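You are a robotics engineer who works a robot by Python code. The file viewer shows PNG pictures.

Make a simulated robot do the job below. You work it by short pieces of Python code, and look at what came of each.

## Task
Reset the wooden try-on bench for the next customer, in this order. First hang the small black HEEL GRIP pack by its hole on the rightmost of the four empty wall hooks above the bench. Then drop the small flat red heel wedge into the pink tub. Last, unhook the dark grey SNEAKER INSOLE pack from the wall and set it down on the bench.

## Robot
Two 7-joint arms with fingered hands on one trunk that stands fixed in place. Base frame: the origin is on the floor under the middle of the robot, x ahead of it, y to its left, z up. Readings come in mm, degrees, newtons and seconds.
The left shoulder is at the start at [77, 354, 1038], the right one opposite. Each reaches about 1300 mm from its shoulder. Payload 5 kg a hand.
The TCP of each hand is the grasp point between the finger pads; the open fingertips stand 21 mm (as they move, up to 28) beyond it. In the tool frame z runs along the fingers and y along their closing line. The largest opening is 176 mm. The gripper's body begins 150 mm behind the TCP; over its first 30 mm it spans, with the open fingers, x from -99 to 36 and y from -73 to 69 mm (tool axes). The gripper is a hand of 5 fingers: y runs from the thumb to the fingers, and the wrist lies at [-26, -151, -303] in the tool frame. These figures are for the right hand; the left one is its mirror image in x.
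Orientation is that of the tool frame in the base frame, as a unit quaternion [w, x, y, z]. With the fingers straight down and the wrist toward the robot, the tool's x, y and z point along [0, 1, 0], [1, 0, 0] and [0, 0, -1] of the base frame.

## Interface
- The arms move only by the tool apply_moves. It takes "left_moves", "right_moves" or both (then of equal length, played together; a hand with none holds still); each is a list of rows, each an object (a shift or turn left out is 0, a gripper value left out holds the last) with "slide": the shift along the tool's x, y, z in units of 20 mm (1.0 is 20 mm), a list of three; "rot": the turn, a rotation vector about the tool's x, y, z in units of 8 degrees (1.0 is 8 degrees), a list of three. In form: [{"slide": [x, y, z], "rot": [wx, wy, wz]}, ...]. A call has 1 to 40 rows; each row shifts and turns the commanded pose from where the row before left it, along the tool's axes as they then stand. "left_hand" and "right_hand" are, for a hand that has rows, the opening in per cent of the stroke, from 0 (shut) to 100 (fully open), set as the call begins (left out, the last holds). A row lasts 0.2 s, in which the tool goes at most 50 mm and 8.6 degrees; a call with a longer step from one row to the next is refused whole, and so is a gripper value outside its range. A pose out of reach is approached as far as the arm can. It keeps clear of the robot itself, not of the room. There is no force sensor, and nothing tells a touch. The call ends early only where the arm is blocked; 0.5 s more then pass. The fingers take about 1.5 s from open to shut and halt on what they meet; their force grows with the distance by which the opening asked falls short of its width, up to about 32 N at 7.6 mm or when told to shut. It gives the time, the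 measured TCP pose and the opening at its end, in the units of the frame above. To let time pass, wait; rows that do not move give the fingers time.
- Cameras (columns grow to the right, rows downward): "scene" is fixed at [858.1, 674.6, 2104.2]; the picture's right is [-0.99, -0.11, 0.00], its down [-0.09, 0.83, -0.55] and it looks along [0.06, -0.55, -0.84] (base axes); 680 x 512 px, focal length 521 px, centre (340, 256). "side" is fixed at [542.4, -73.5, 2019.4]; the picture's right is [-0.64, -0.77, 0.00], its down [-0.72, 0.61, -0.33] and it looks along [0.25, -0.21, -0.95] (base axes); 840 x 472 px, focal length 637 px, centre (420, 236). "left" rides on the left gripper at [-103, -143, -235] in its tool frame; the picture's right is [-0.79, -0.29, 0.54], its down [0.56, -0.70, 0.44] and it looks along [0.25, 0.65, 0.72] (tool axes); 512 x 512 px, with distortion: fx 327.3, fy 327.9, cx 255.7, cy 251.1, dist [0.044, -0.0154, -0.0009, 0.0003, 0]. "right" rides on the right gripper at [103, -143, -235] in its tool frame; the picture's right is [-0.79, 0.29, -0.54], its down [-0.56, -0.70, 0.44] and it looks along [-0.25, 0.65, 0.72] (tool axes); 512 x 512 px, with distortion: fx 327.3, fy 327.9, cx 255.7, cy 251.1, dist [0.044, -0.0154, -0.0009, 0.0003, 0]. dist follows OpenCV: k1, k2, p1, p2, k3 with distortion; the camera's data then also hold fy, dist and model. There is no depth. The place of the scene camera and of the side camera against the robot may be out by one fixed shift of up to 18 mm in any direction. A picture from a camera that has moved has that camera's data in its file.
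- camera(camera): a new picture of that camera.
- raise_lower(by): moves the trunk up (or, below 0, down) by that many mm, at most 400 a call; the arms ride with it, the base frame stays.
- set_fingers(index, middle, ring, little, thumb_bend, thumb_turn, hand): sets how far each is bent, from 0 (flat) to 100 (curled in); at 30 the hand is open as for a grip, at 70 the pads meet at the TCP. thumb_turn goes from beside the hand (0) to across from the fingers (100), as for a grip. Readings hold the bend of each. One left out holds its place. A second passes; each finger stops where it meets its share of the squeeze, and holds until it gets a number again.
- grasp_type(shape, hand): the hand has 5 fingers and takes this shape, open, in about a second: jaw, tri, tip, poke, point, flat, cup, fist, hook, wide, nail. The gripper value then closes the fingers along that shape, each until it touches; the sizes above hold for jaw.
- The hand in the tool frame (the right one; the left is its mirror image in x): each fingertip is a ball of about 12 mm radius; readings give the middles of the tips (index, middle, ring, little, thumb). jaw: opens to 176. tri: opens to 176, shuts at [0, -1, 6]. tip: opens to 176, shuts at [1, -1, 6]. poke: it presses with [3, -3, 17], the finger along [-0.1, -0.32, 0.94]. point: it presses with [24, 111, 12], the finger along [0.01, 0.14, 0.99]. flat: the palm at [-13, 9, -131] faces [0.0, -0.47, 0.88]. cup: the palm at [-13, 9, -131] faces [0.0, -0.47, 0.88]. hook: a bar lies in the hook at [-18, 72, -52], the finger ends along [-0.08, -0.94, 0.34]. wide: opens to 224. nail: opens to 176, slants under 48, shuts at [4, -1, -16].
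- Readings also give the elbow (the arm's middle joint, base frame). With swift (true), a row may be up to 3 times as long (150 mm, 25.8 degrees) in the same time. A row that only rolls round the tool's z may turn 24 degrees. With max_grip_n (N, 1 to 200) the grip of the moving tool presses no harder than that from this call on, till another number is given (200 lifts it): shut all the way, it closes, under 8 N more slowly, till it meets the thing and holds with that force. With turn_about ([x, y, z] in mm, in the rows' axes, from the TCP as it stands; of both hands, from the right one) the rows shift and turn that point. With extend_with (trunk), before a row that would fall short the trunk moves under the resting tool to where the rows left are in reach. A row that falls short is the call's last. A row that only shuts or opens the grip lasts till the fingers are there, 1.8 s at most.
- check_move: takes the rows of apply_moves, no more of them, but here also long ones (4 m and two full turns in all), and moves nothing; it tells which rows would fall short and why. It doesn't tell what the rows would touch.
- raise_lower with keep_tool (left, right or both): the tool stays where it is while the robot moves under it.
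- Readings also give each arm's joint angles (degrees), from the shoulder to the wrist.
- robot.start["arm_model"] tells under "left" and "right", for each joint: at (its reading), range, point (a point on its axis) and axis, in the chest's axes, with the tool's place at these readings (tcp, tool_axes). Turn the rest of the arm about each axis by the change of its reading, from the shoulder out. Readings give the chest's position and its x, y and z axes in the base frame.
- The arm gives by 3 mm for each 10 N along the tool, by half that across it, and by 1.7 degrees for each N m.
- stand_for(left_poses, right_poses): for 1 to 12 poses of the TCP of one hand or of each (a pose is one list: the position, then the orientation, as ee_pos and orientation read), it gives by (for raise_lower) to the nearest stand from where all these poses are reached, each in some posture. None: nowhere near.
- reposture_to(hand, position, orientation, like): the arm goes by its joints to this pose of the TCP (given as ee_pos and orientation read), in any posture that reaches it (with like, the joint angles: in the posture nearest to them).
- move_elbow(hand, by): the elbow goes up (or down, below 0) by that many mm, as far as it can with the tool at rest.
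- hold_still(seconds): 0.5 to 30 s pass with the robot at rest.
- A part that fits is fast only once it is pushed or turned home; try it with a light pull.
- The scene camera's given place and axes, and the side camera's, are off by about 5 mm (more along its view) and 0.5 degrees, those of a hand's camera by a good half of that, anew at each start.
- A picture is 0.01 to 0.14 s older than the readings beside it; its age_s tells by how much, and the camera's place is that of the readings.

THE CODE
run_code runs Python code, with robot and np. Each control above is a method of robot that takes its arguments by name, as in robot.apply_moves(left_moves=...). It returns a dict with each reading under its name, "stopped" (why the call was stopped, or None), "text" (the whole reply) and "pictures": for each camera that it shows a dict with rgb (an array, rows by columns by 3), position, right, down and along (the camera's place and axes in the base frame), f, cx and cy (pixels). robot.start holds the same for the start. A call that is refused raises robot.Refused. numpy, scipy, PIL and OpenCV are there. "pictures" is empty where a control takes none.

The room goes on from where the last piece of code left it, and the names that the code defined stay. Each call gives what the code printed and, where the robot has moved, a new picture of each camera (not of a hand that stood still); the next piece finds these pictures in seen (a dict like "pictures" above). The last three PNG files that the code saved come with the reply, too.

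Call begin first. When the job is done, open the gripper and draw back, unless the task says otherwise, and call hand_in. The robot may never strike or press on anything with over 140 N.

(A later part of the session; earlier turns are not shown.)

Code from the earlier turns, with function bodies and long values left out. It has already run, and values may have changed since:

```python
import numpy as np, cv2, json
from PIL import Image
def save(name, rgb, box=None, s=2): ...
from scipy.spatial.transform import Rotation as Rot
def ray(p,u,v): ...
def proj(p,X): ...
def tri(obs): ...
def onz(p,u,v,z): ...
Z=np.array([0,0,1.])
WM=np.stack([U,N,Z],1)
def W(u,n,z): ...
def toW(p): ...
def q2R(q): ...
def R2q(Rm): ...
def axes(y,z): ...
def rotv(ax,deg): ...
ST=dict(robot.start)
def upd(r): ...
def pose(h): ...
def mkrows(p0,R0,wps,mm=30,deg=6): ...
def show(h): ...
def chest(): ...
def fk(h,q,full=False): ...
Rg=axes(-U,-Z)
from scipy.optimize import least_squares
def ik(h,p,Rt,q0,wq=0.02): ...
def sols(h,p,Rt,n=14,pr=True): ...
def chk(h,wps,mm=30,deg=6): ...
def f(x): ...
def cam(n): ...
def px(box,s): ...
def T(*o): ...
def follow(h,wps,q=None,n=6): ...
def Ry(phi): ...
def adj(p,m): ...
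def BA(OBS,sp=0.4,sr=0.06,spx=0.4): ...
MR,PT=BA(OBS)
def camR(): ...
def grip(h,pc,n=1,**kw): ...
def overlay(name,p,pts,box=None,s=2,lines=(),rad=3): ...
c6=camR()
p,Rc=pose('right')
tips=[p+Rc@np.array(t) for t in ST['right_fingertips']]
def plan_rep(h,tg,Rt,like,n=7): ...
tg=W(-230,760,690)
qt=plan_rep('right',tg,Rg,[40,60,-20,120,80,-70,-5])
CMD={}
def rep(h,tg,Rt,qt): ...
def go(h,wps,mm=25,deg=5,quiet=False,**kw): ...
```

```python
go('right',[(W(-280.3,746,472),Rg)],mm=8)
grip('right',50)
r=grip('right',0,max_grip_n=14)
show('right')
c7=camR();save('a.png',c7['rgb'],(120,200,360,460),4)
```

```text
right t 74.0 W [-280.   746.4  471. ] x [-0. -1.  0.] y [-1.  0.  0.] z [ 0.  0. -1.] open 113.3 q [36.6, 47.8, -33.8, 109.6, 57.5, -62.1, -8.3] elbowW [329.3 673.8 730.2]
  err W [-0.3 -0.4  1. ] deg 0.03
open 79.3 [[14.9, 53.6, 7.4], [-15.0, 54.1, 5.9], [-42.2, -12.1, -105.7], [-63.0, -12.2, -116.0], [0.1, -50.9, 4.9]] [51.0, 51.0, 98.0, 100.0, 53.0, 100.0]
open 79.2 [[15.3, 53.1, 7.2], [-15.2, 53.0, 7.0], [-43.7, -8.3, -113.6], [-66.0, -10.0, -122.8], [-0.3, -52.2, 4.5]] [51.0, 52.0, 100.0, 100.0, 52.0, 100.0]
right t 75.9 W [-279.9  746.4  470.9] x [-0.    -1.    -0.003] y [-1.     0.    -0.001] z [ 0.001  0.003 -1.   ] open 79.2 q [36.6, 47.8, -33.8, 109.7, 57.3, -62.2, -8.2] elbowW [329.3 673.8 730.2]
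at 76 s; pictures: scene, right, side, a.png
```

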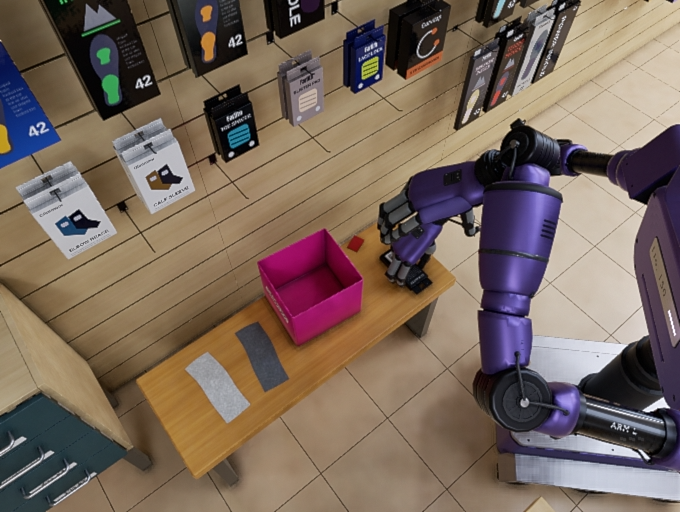

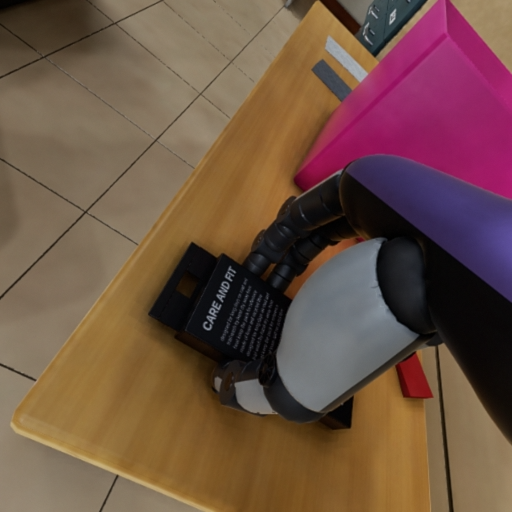

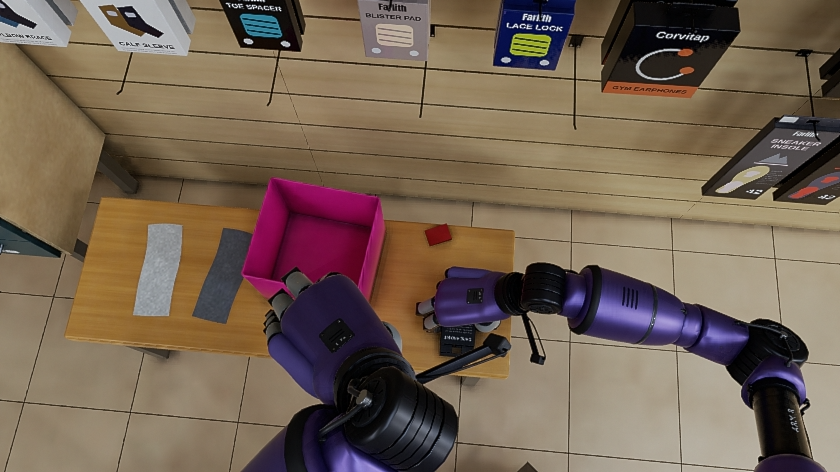

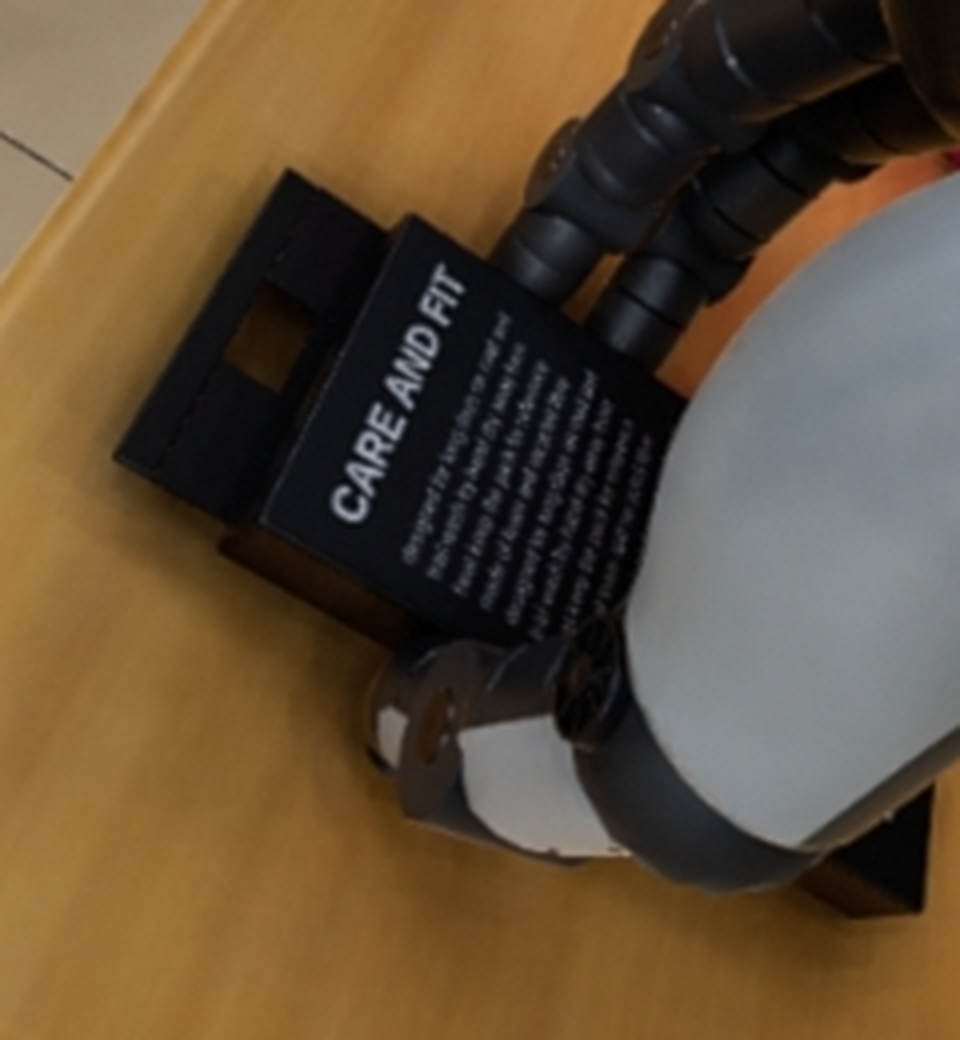

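```python
pG,RG=pose('right')
go('right',[(W(-280.3,746,500),Rg)],mm=8)
c8=camR()
go('right',[(W(-260,746,620),Rg)],mm=20)
c9=camR();save('a.png',c9['rgb'],(120,200,360,460),4)
```

```text
right t 77.2 W [-280.4  745.   500.1] x [-0.003 -1.     0.001] y [-1.     0.003  0.002] z [-0.002 -0.001 -1.   ] open 79.2 q [38.1, 48.5, -33.1, 111.5, 58.5, -64.5, -6.9] elbowW [330.3 682.7 736.3]
  err W [ 0.1  1.  -0.1] deg 0.21
right t 79.0 W [-259.4  747.6  620.3] x [-0.003 -1.    -0.004] y [-1.     0.003  0.002] z [-0.002  0.004 -1.   ] open 79.4 q [43.9, 52.9, -28.9, 118.5, 65.6, -72.9, -2.3] elbowW [336.4 713.  783.2]
  err W [-0.6 -1.6 -0.3] deg 0.29
at 79 s; pictures: scene, right, side, a.png
```

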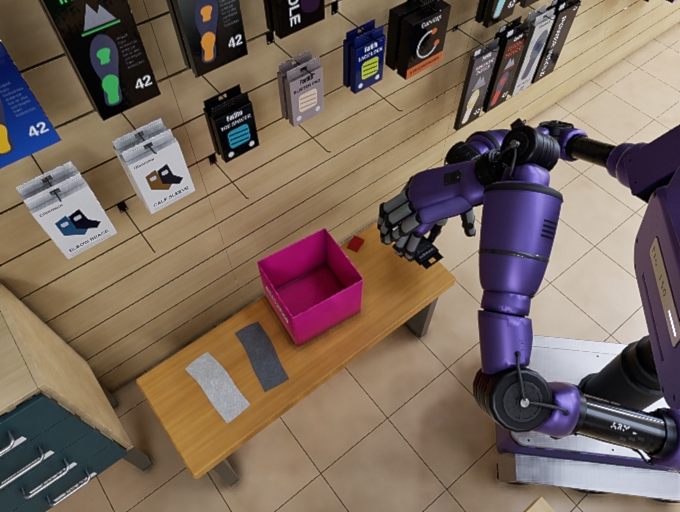

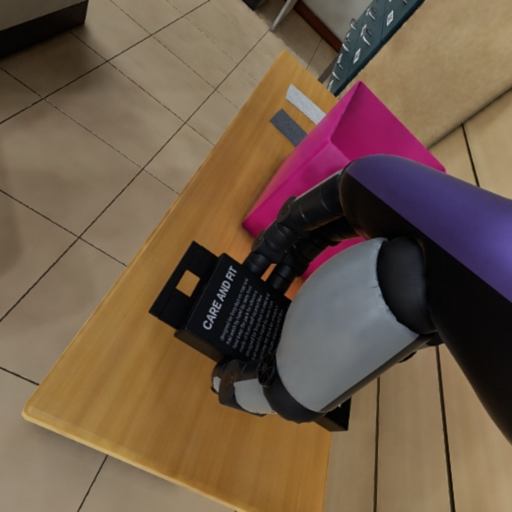

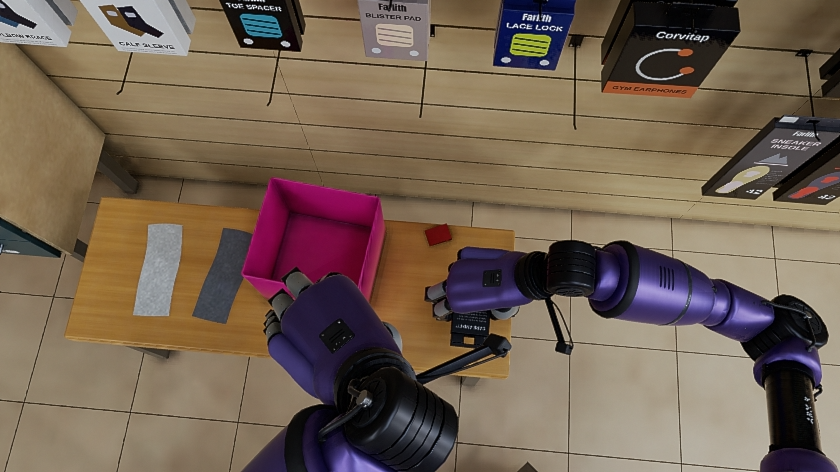

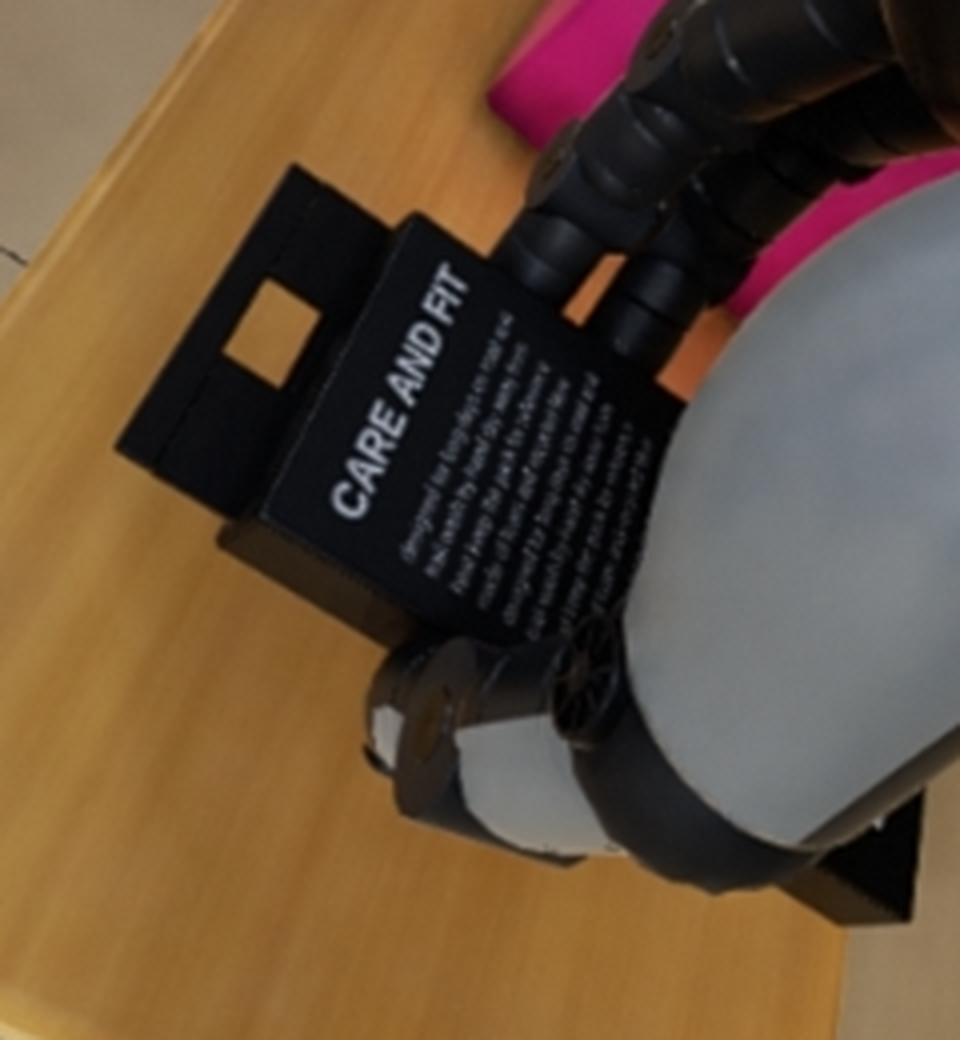

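```python
for loc,phi in [((-260,820),125),((-260,820),140)]:
    print(loc,phi,'stand');sols('right',W(*loc,573),Ry(phi),8)
    print('regrasp');sols('right',W(*loc,573),Ry(phi-90),8)
r=chk('right',[(W(-260,820,680),Ry(135)),(W(-260,820,573),Ry(135))])
```

```text
(-260, 820) 125 stand
  m 46 [  65.   64. -101.   85.   54.   47.  104.] elbow [368. 748. 882.] wrist [ 74. 870. 547.]
  m 32 [  57.   65.  -90.   85. -132.  -44.  -73.] elbow [383. 735. 863.] wrist [ 74. 870. 547.]
  m 7 [ 15.  46. -18.  85. 157. -37. -25.] elbow [412. 588. 688.] wrist [ 74. 870. 547.]
  m 3 [  51.  -15.   80.   85.   45. -112.  -11.] elbow [-89. 451. 655.] wrist [ 74. 870. 547.]
  m 3 [ 13.  37.  -5.  85. -45.  43. 169.] elbow [382. 536. 636.] wrist [ 74. 870. 547.]
regrasp
  m 6 [  3. -17.  -4. 102.  75.  47.  -3.] elbow [124. 166. 563.] wrist [-210.  486.  547.]
  m 3 [  3. -20.  -1. 102.  71.  44.  -2.] elbow [108. 151. 571.] wrist [-210.  486.  547.]
(-260, 820) 140 stand
  m 32 [ 27.  17.  21.  70. 100. -83.  -1.] elbow [200. 520. 587.] wrist [ 50. 955. 547.]
  m 25 [ 38.  54. -48.  70.  -7.  54. 147.] elbow [360. 688. 762.] wrist [ 50. 955. 547.]
  m 24 [  81.   56. -123.   70.   46.   63.  118.] elbow [280. 780. 907.] wrist [ 50. 955. 547.]
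  m 20 [ 33.   7.  37.  70.  84. -95.  -0.] elbow [118. 499. 585.] wrist [ 50. 955. 547.]
  m 3 [  57.   59.  -81.   70. -161.  -55.  -48.] elbow [341. 737. 833.] wrist [ 50. 955. 547.]
regrasp
  m 36 [  9.  24. -33. 108. 108.  69.  -1.] elbow [330. 433. 574.] wrist [-125.  510.  547.]
  m 15 [ 42.  43. -80. 108. 130. 100.  16.] elbow [282. 664. 702.] wrist [-125.  510.  547.]
  m 8 [  42.   43.  -80.  108.  -50. -100. -164.] elbow [282. 665. 702.] wrist [-125.  510.  547.]
  m 7 [  39.   43.  -76.  108.  -51.  -98. -165.] elbow [290. 652. 692.] wrist [-125.  510.  547.]
  m 3 [  32.   41.  -66.  108.  -56.  -93. -169.] elbow [309. 617. 664.] wrist [-125.  510.  547.]
21 rows: every row is in reach
at 79 s; pictures: scene, side
```

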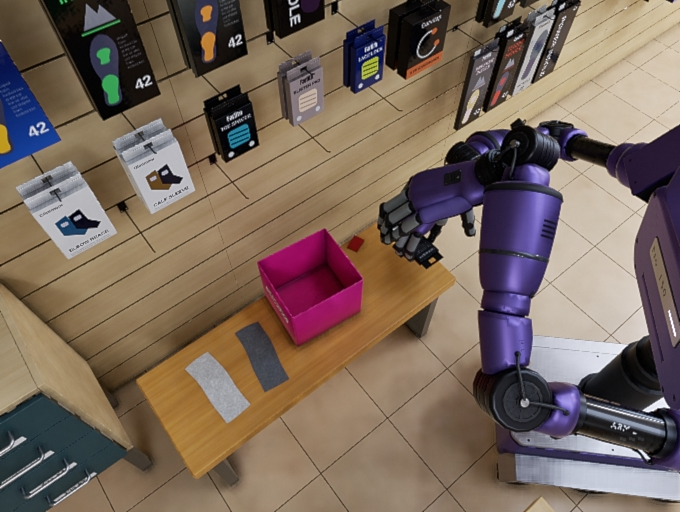

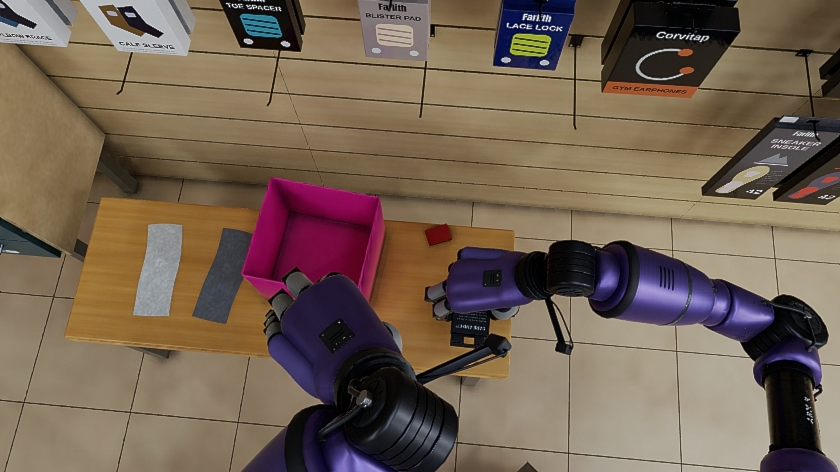

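```python
wp=[(W(-260,790,680),Ry(138))]
chk('right',wp)
go('right',wp,mm=20,deg=4)
c10=camR();save('a.png',c10['rgb'],(120,200,380,460),4)
save('b.png',cam('side')['rgb'],(400,210,620,380),5)
```

```text
17 rows: every row is in reach
right t 84.4 W [-261.3  789.7  679.9] x [-0.006 -0.003  1.   ] y [-0.746  0.666 -0.002] z [-0.666 -0.746 -0.006] open 78.9 q [16.6, 37.5, 1.8, 91.6, 123.8, -56.8, 6.2] elbowW [367.8 564.6 645.7]
  err W [1.3 0.3 0.1] deg 0.42
at 84 s; pictures: scene, right, side, a.png, b.png
```

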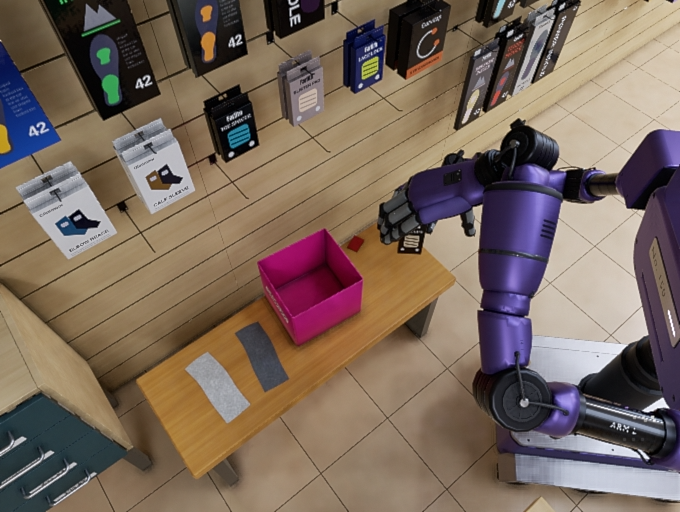

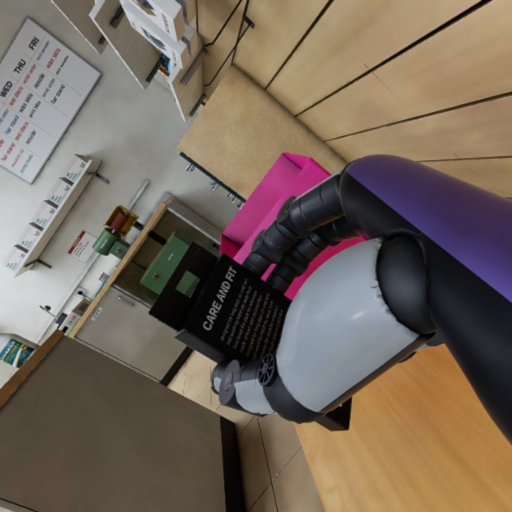

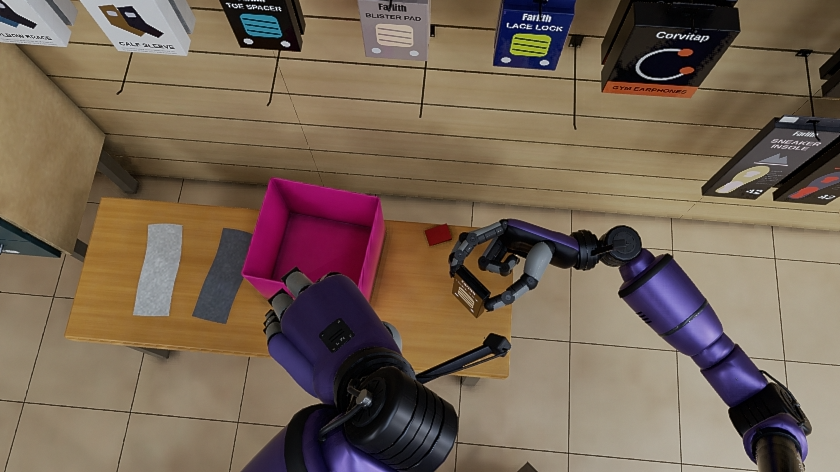

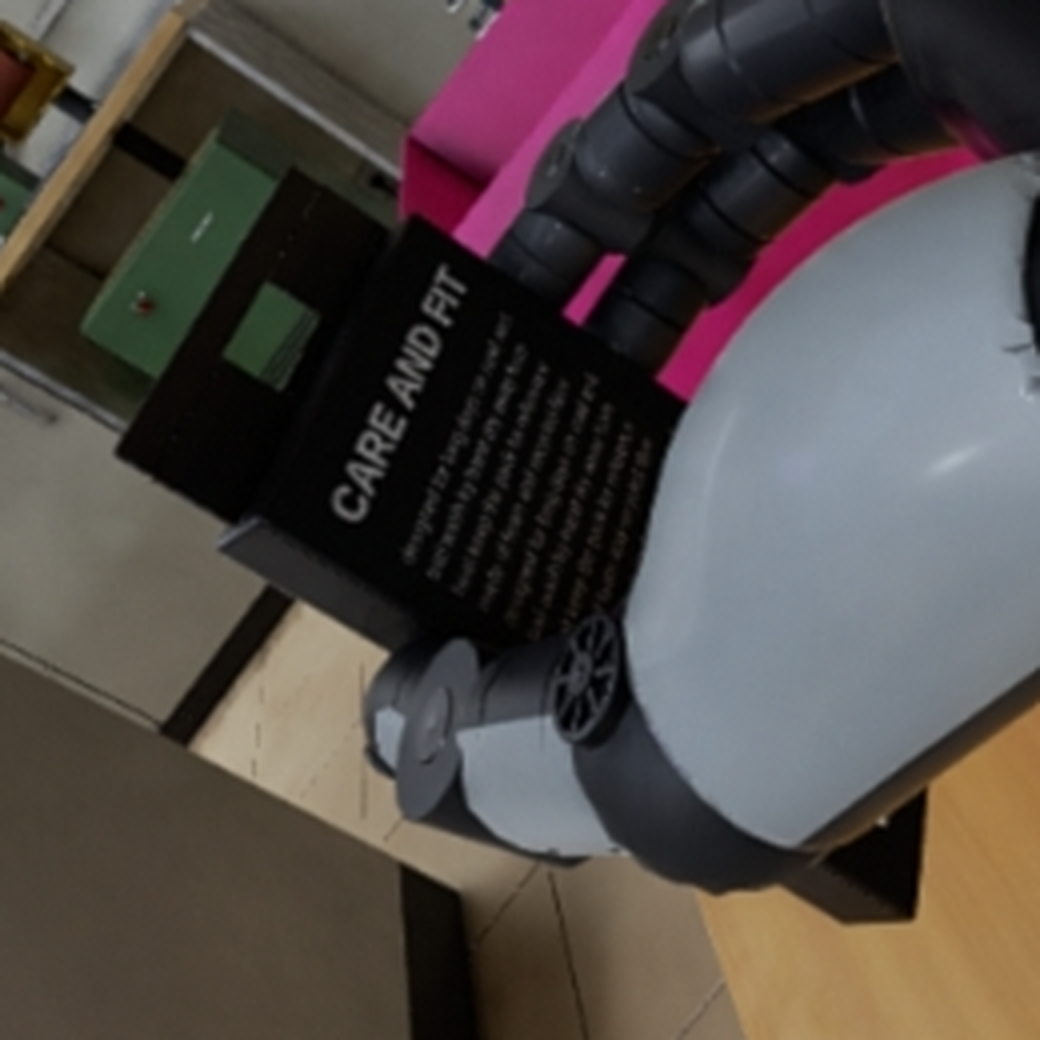

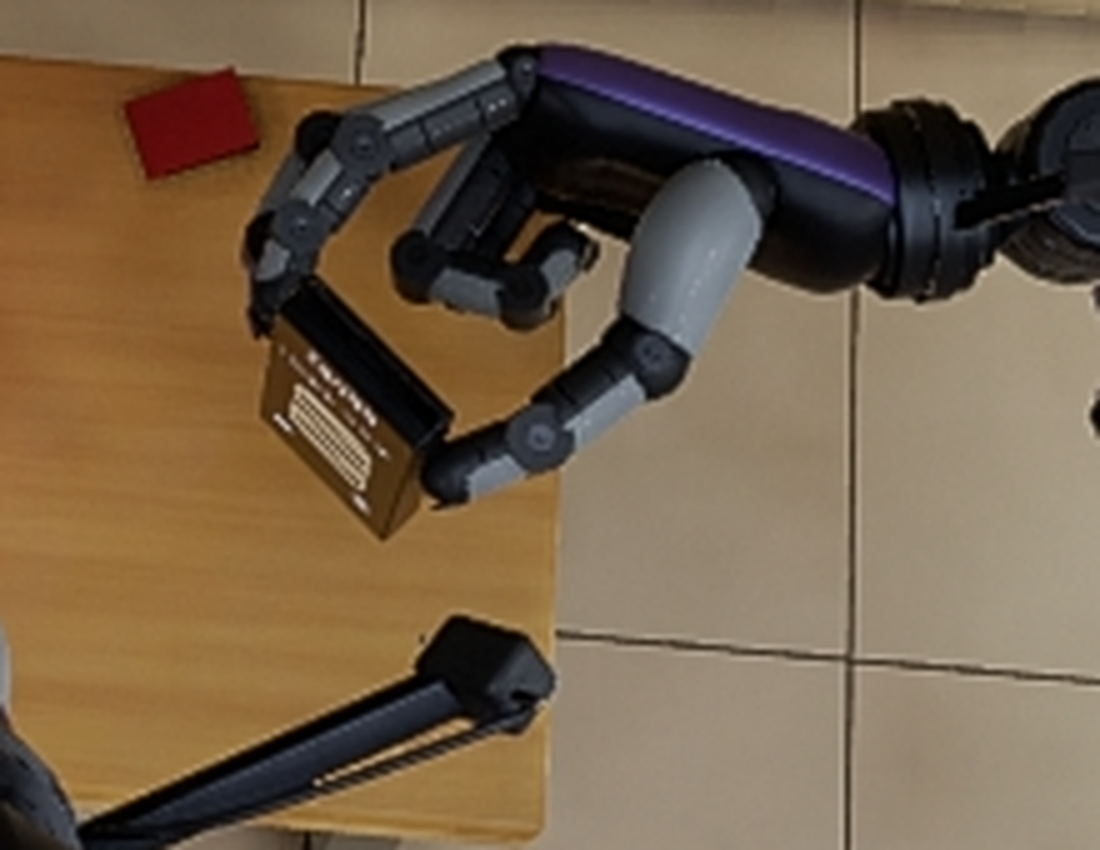

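```python
HL,HW,HT,TL=174.5,41,11,202.7
PM={'tabfar':(TL,HW,0),'tabnear':(TL,-HW,0),'tfb':(HL,HW,-HT),'tnb':(HL,-HW,-HT),'tff':(HL,HW,HT),'tnf':(HL,-HW,HT),'bnb':(0,-HW,-HT),'bnf':(0,-HW,HT),'bfb':(0,HW,-HT),'bff':(0,HW,HT),
'ho1':(193.4,10.7,0),'ho2':(180,10.7,0),'ho3':(180,-10.7,0),'ho4':(193.4,-10.7,0)}
def fitpose(obs,p0,R0,model=PM):
    def f(x):
        Rm=R0@Rot.from_rotvec(x[3:]).as_matrix()
        return np.concatenate([proj(c,p0+x[:3]+Rm@np.array(model[k]))[0]-np.array(uv) for c,k,uv in obs])
    s=least_squares(f,np.zeros(6),x_scale=[1,1,1,.01,.01,.01])
    print('rms px',np.sqrt(np.mean(s.fun**2)).round(2))
    return p0+s.x[:3],R0@Rot.from_rotvec(s.x[3:]).as_matrix()
e=px((120,200),4)
o7=[(c7,k,e(*v)) for k,v in dict(tabfar=(289,168),tabnear=(114,458),tfb=(411,212),tnf=(218,548),bnb=(925,912),bnf=(853,917),ho1=(268,281),ho2=(317,314),ho3=(278,394),ho4=(221,357)).items()]
pp,Rp=fitpose(o7,pG+RG@np.array([-122,0,9]),RG)
print('at grasp: W',toW(pp),'in tool',(RG.T@(pp-pG)).round(1),np.degrees(Rot.from_matrix(RG.T@Rp).as_rotvec()).round(2))
R7=RG.T@Rp;t7=RG.T@(pp-pG)
p,Rc=pose('right')
o10=[(c10,k,e(*v)) for k,v in dict(tabfar=(294,168),tabnear=(116,452),tfb=(414,213),tnf=(218,549),bnb=(916,918),bnf=(846,925),ho1=(271,281),ho2=(320,314),ho3=(280,391),ho4=(222,353)).items()]
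pp,Rp=fitpose(o10,p+Rc@np.array([-122,0,9]),Rc)
print('now: W',toW(pp),'in tool',(Rc.T@(pp-p)).round(1),np.degrees(Rot.from_matrix(Rc.T@Rp).as_rotvec()).round(2))
R10=Rc.T@Rp;t10=Rc.T@(pp-p)
```

```text
rms px 0.41
at grasp: W [-279.7  868.7  460.4] in tool [-122.3   -0.2   10.8] [1.4  0.42 0.24]
rms px 0.53
now: W [-267.4  779.9  555.3] in tool [-124.5   -1.8   12.1] [2.03 1.27 0.7 ]
at 84 s; pictures: none, as the robot has not moved
```

```python
Rs=Ry(138)@Rot.from_rotvec(np.radians([0,-0.85,-0.45])).as_matrix()
go('right',[(W(-260,790,590),Rs)],mm=15)
go('right',[(W(-260,790,578),Rs)],mm=4)
ca=camR()
go('right',[(W(-260,790,574),Rs)],mm=2)
cb=camR()
save('a.png',ca['rgb'],(120,200,380,460),4);save('b.png',cb['rgb'],(120,200,380,460),4)
```

```text
right t 86.1 W [-260.2  788.7  590.7] x [-0.002 -0.016  1.   ] y [-0.748  0.664  0.009] z [-0.664 -0.747 -0.013] open 78.9 q [17.4, 32.9, 0.8, 82.0, 124.0, -61.5, -3.8] elbowW [343.2 545.4 623.7]
  err W [ 0.2  1.3 -0.7] deg 0.39
right t 87.1 W [-260.6  790.5  579.2] x [-0.005 -0.016  1.   ] y [-0.748  0.664  0.007] z [-0.664 -0.747 -0.015] open 78.9 q [17.7, 32.3, 0.7, 80.5, 123.8, -62.1, -5.0] elbowW [336.4 540.6 619.8]
  err W [ 0.6 -0.5 -1.2] deg 0.39
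right t 88.0 W [-259.9  790.8  575.2] x [-0.002 -0.017  1.   ] y [-0.748  0.663  0.01 ] z [-0.663 -0.748 -0.014] open 78.9 q [17.8, 32.1, 0.7, 79.9, 123.8, -62.3, -5.4] elbowW [333.9 543.8 621.4]
  err W [-0.1 -0.8 -1.2] deg 0.45
at 88 s; pictures: scene, right, side, a.png, b.png
```

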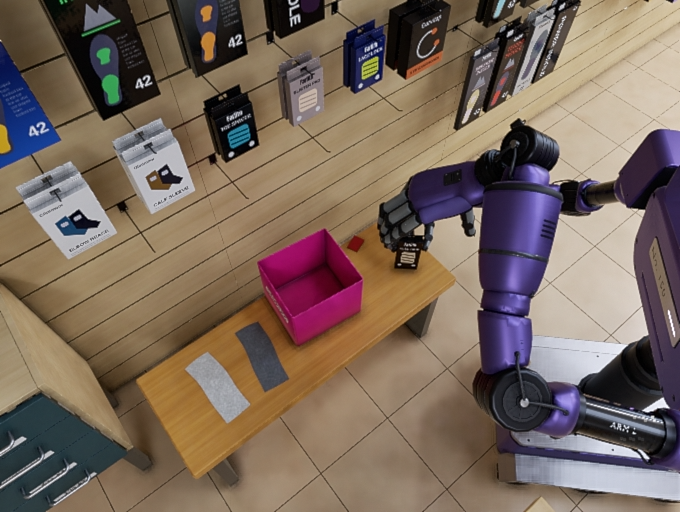

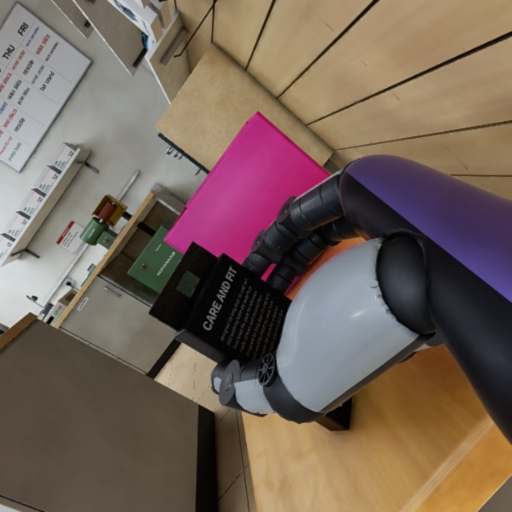

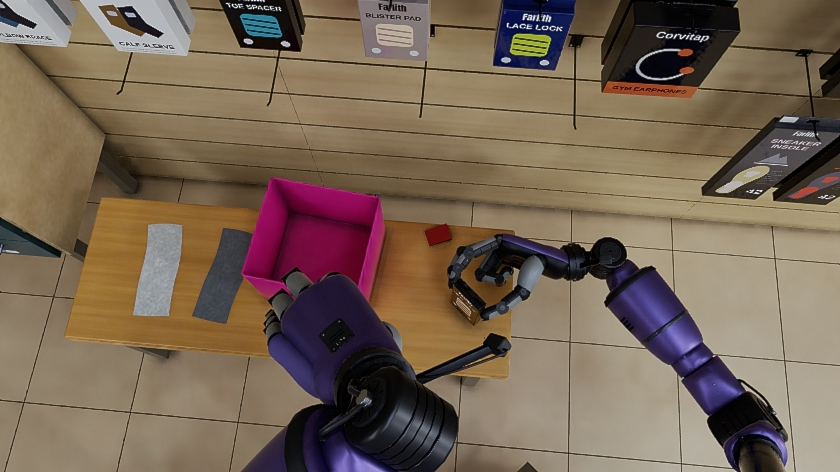

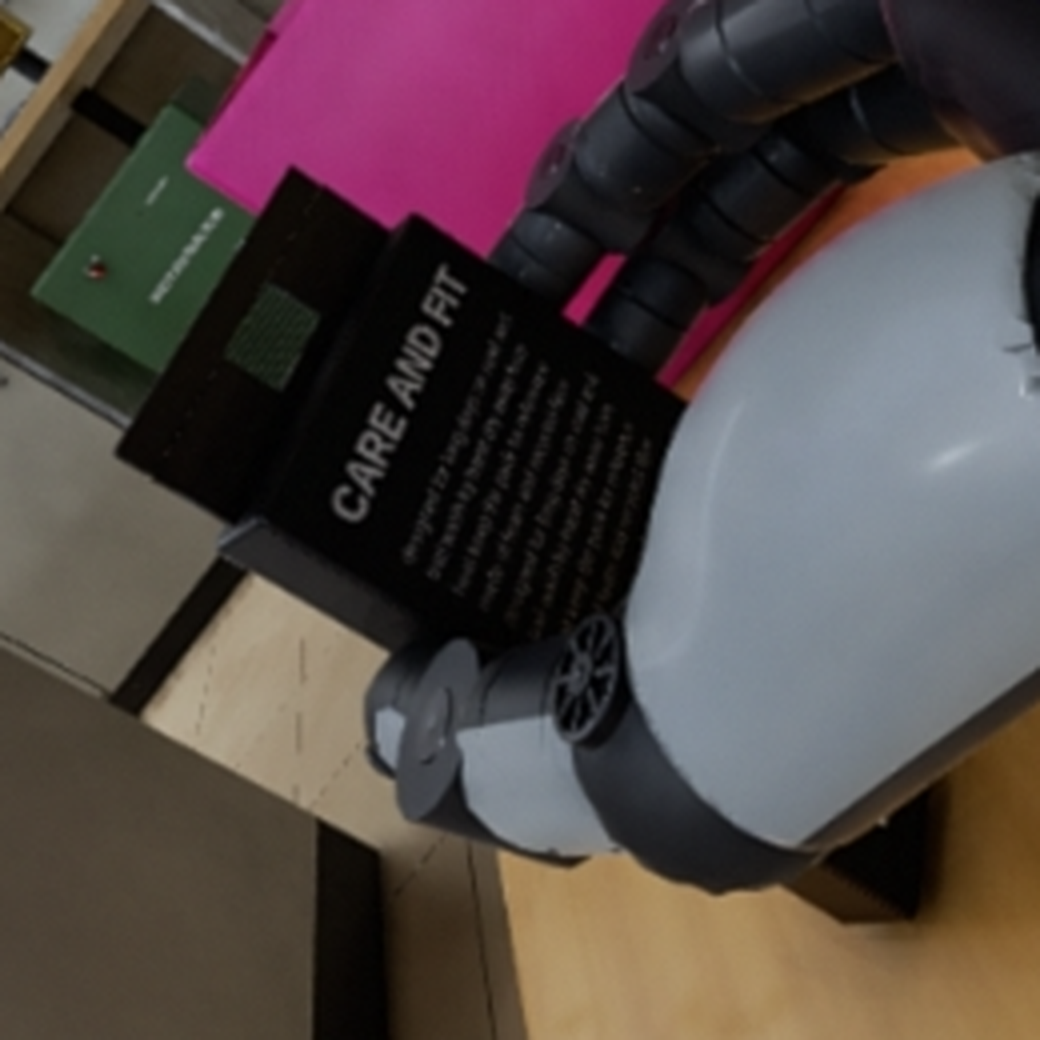

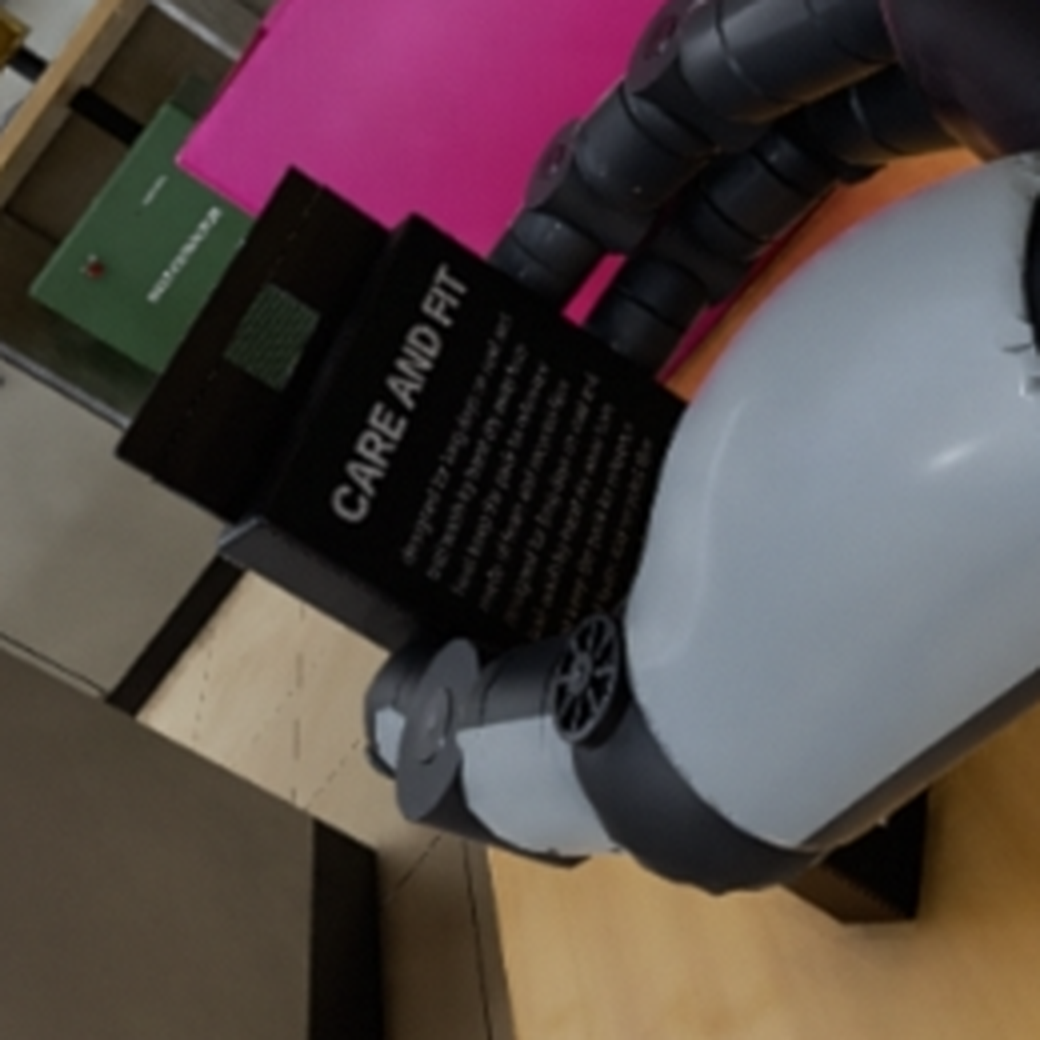

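```python
def shift(c1,c2,box):
    x0,y0,x1,y1=box
    a=cv2.cvtColor(c1['rgb'],cv2.COLOR_RGB2GRAY)[y0:y1,x0:x1].astype(np.float32);b=cv2.cvtColor(c2['rgb'],cv2.COLOR_RGB2GRAY)[y0:y1,x0:x1].astype(np.float32)
    M=np.eye(2,3,dtype=np.float32)
    try:
        cc,M=cv2.findTransformECC(a,b,M,cv2.MOTION_TRANSLATION,(3,100,1e-5),None,3);return M[:,2].round(2),round(cc,3)
    except Exception as ex: return None
for z in (572.5,571):
    go('right',[(W(-260,790,z),Rs)],mm=2)
    cb=camR();s=shift(ca,cb,(205,280,255,335));print(z,s,ST['right_fingertips'][0],ST['right_fingertips'][4])
    if np.linalg.norm(s[0])>0.4: break
```

```text
right t 88.5 W [-260.2  790.   573.5] x [-0.002 -0.02   1.   ] y [-0.748  0.663  0.012] z [-0.663 -0.748 -0.016] open 78.9 q [17.9, 32.4, 0.2, 79.8, 124.4, -62.1, -6.0] elbowW [334.  548.4 620.1]
  err W [ 0.2  0.  -1. ] deg 0.49
572.5 (array([-0.4, -0.3], dtype=float32), 0.989) [15.3, 53.1, 7.2] [1.6, -51.7, 5.1]
at 89 s; pictures: scene, side
```

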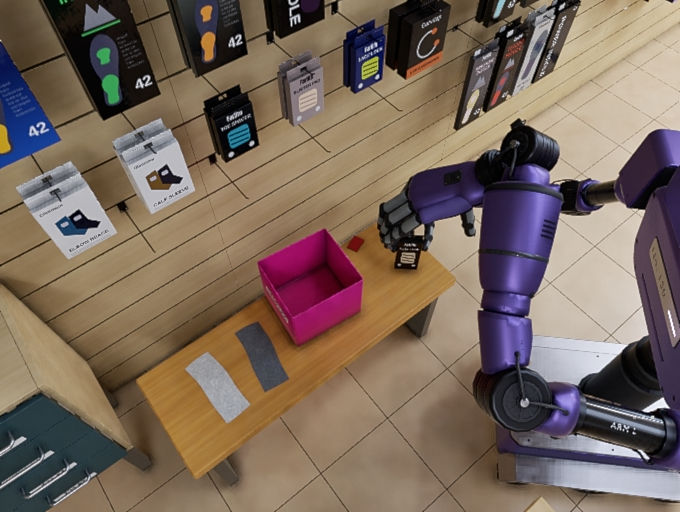

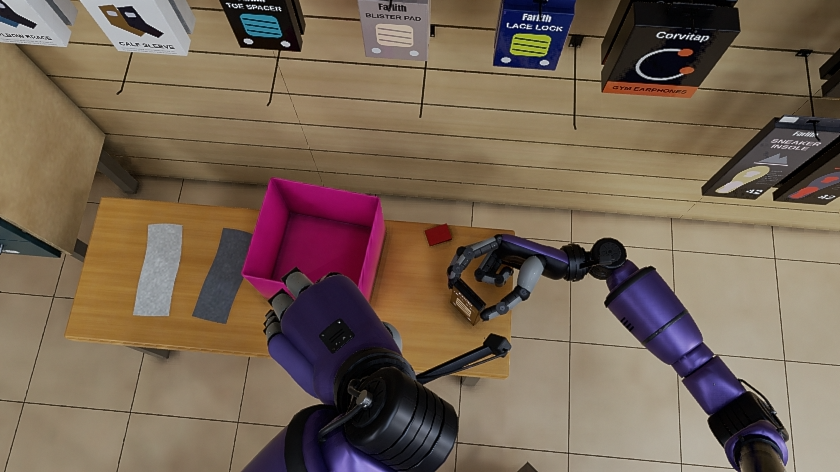

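```python
grip('right',50,n=3)
cc=camR();print(shift(cb,cc,(205,280,255,335)))
grip('right',70,n=3)
cd=camR();print(shift(cb,cd,(205,280,255,335)))
save('a.png',cd['rgb'],(120,200,380,460),4)
```

```text
open 87.8 [[15.0, 54.9, 7.4], [-15.6, 55.9, 7.1], [-42.7, -12.7, -98.8], [-64.2, -14.4, -108.1], [-0.5, -57.4, 4.5]] [50.0, 50.0, 96.0, 96.0, 50.0, 100.0]
(array([-1.47, -0.46], dtype=float32), 0.98)
open 123.1 [[15.6, 74.5, 6.6], [-14.6, 73.7, 6.6], [-42.9, -12.3, -97.2], [-64.2, -14.4, -108.1], [-0.2, -76.4, 5.0]] [42.0, 42.0, 95.0, 96.0, 42.0, 99.0]
(array([-1.51, -0.51], dtype=float32), 0.985)
at 91 s; pictures: scene, right, side, a.png
```

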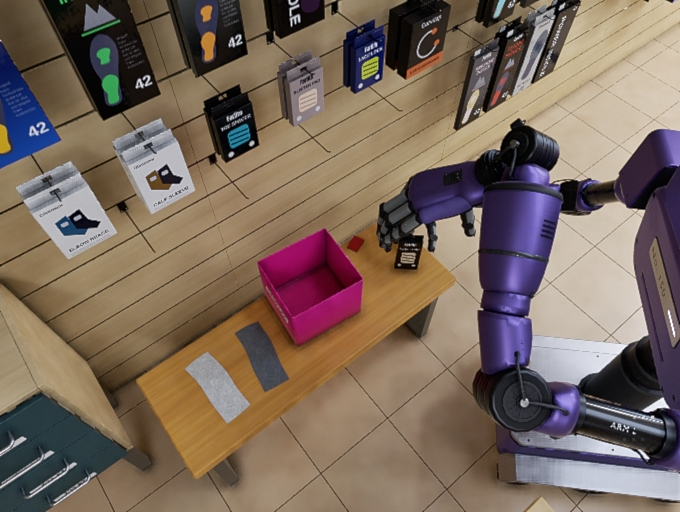

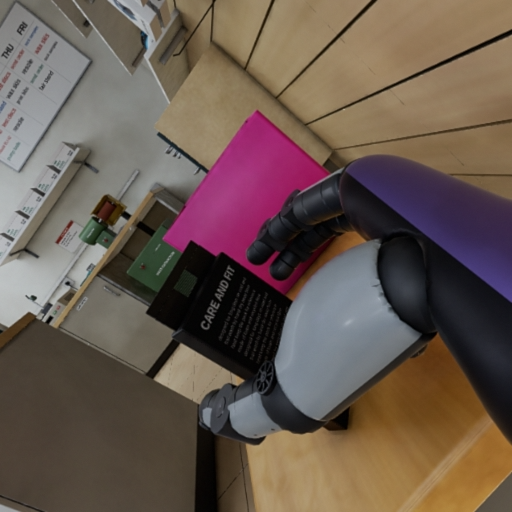

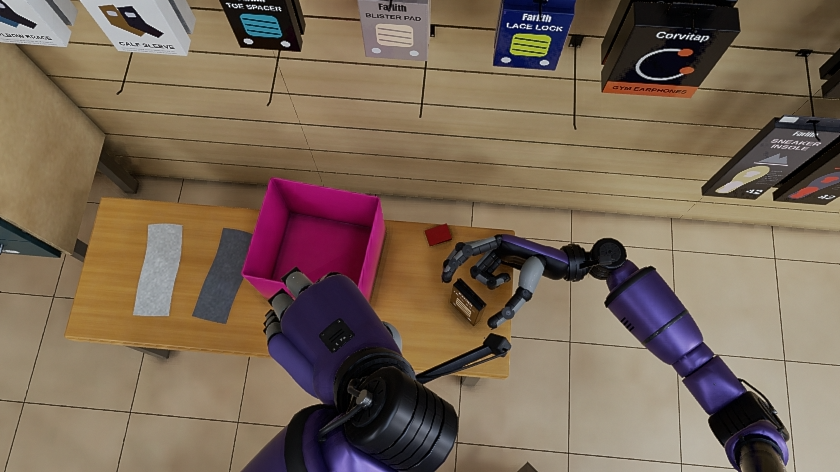

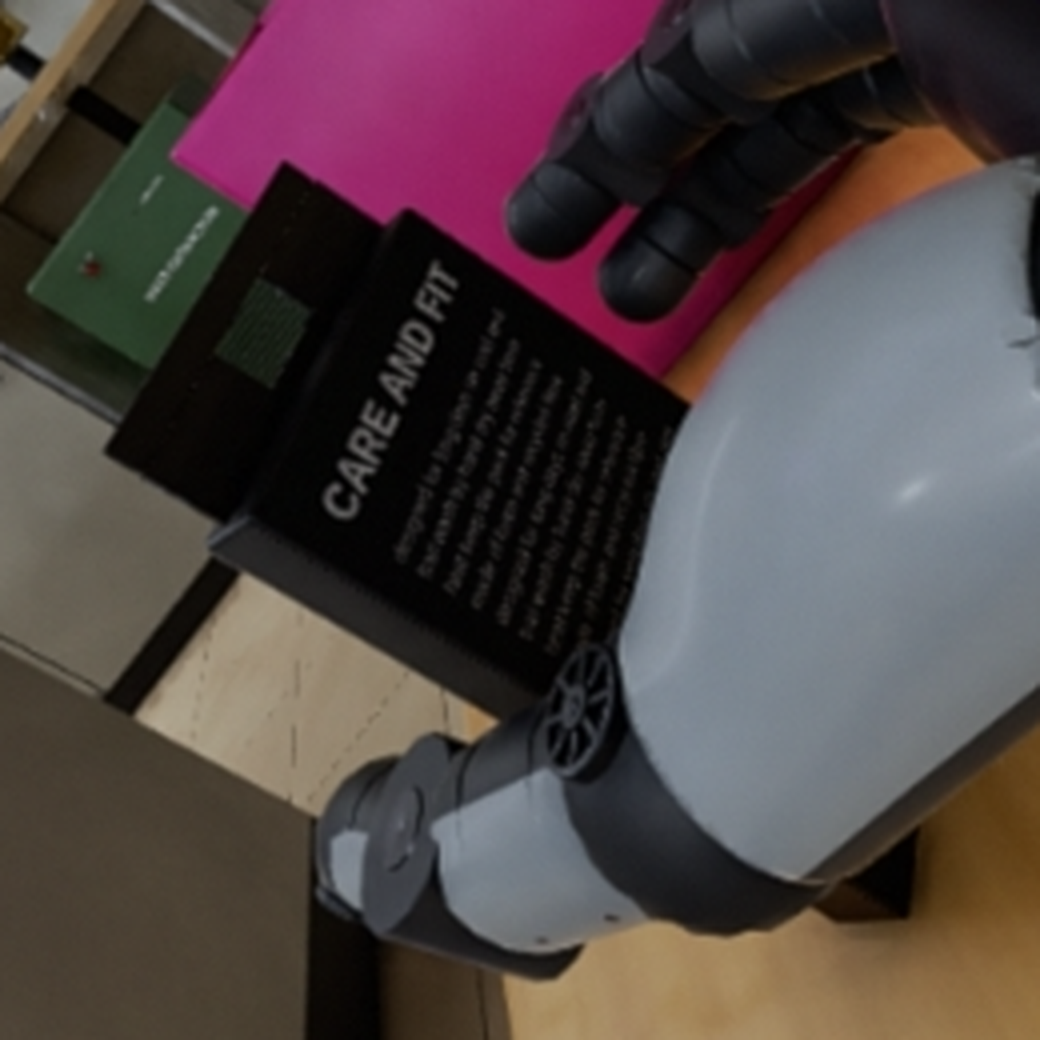

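```python
p,Rc=pose('right')
od=[(cd,k,e(*v)) for k,v in dict(tabfar=(285,160),tabnear=(104,452),tfb=(407,207),tnf=(208,550),bnb=(911,917),bnf=(836,921),ho1=(263,276),ho2=(310,309),ho3=(272,389),ho4=(213,352)).items()]
pp,Rp=fitpose(od,p+Rc@np.array([-122,0,9]),Rc)
print('standing',toW(pp),(WM.T@Rp).round(3).T)
pc=CMD['right'][0]
go('right',[(pc-Rs[:,2]*55+Z*5,Rs)],mm=12)
ce=camR()
pb=pp+Z*125-Ry(48)[:,2]*120
wp=[(W(-230,800,780),Ry(130)),(np.r_[pb[:2],780],Ry(48))]
print(toW(pb))
chk('right',wp+[(pb,Ry(48)),(pp+Z*125,Ry(48))])
go('right',wp[:1])
save('a.png',ce['rgb'],(120,180,380,440),4)
```

```text
rms px 0.53
standing [-265.9  781.4  450.6] [[ 0.019  0.012  1.   ]
 [-0.767  0.642  0.007]
 [-0.642 -0.766  0.022]]
right t 93.0 W [-222.7  831.1  577.5] x [-0.008 -0.019  1.   ] y [-0.748  0.664  0.006] z [-0.664 -0.747 -0.019] open 123.1 q [19.5, 34.5, 2.4, 74.8, 126.0, -67.0, -6.8] elbowW [339.2 564.9 635.8]
  err W [-0.5 -0.3  0.8] deg 0.46
[-176.7  701.1  575.6]
32 rows: right hand would fall short: row 18 (row 18: joint 4 at its end (1 is at the shoulder); short by 5.0 mm and 3.0 degrees; another posture of the arm reaches the last pose; with extend_with the robot looks for a place from which the rows are in reach)
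right t 95.2 W [-230.9  799.2  780.9] x [-0.013 -0.004  1.   ] y [-0.642  0.767 -0.005] z [-0.766 -0.642 -0.012] open 123.2 q [8.6, 44.9, 8.5, 106.5, 122.1, -43.8, 18.6] elbowW [441.7 561.8 683.5]
  err W [ 0.9  0.8 -0.9] deg 0.77
at 95 s; pictures: scene, right, side, a.png
```

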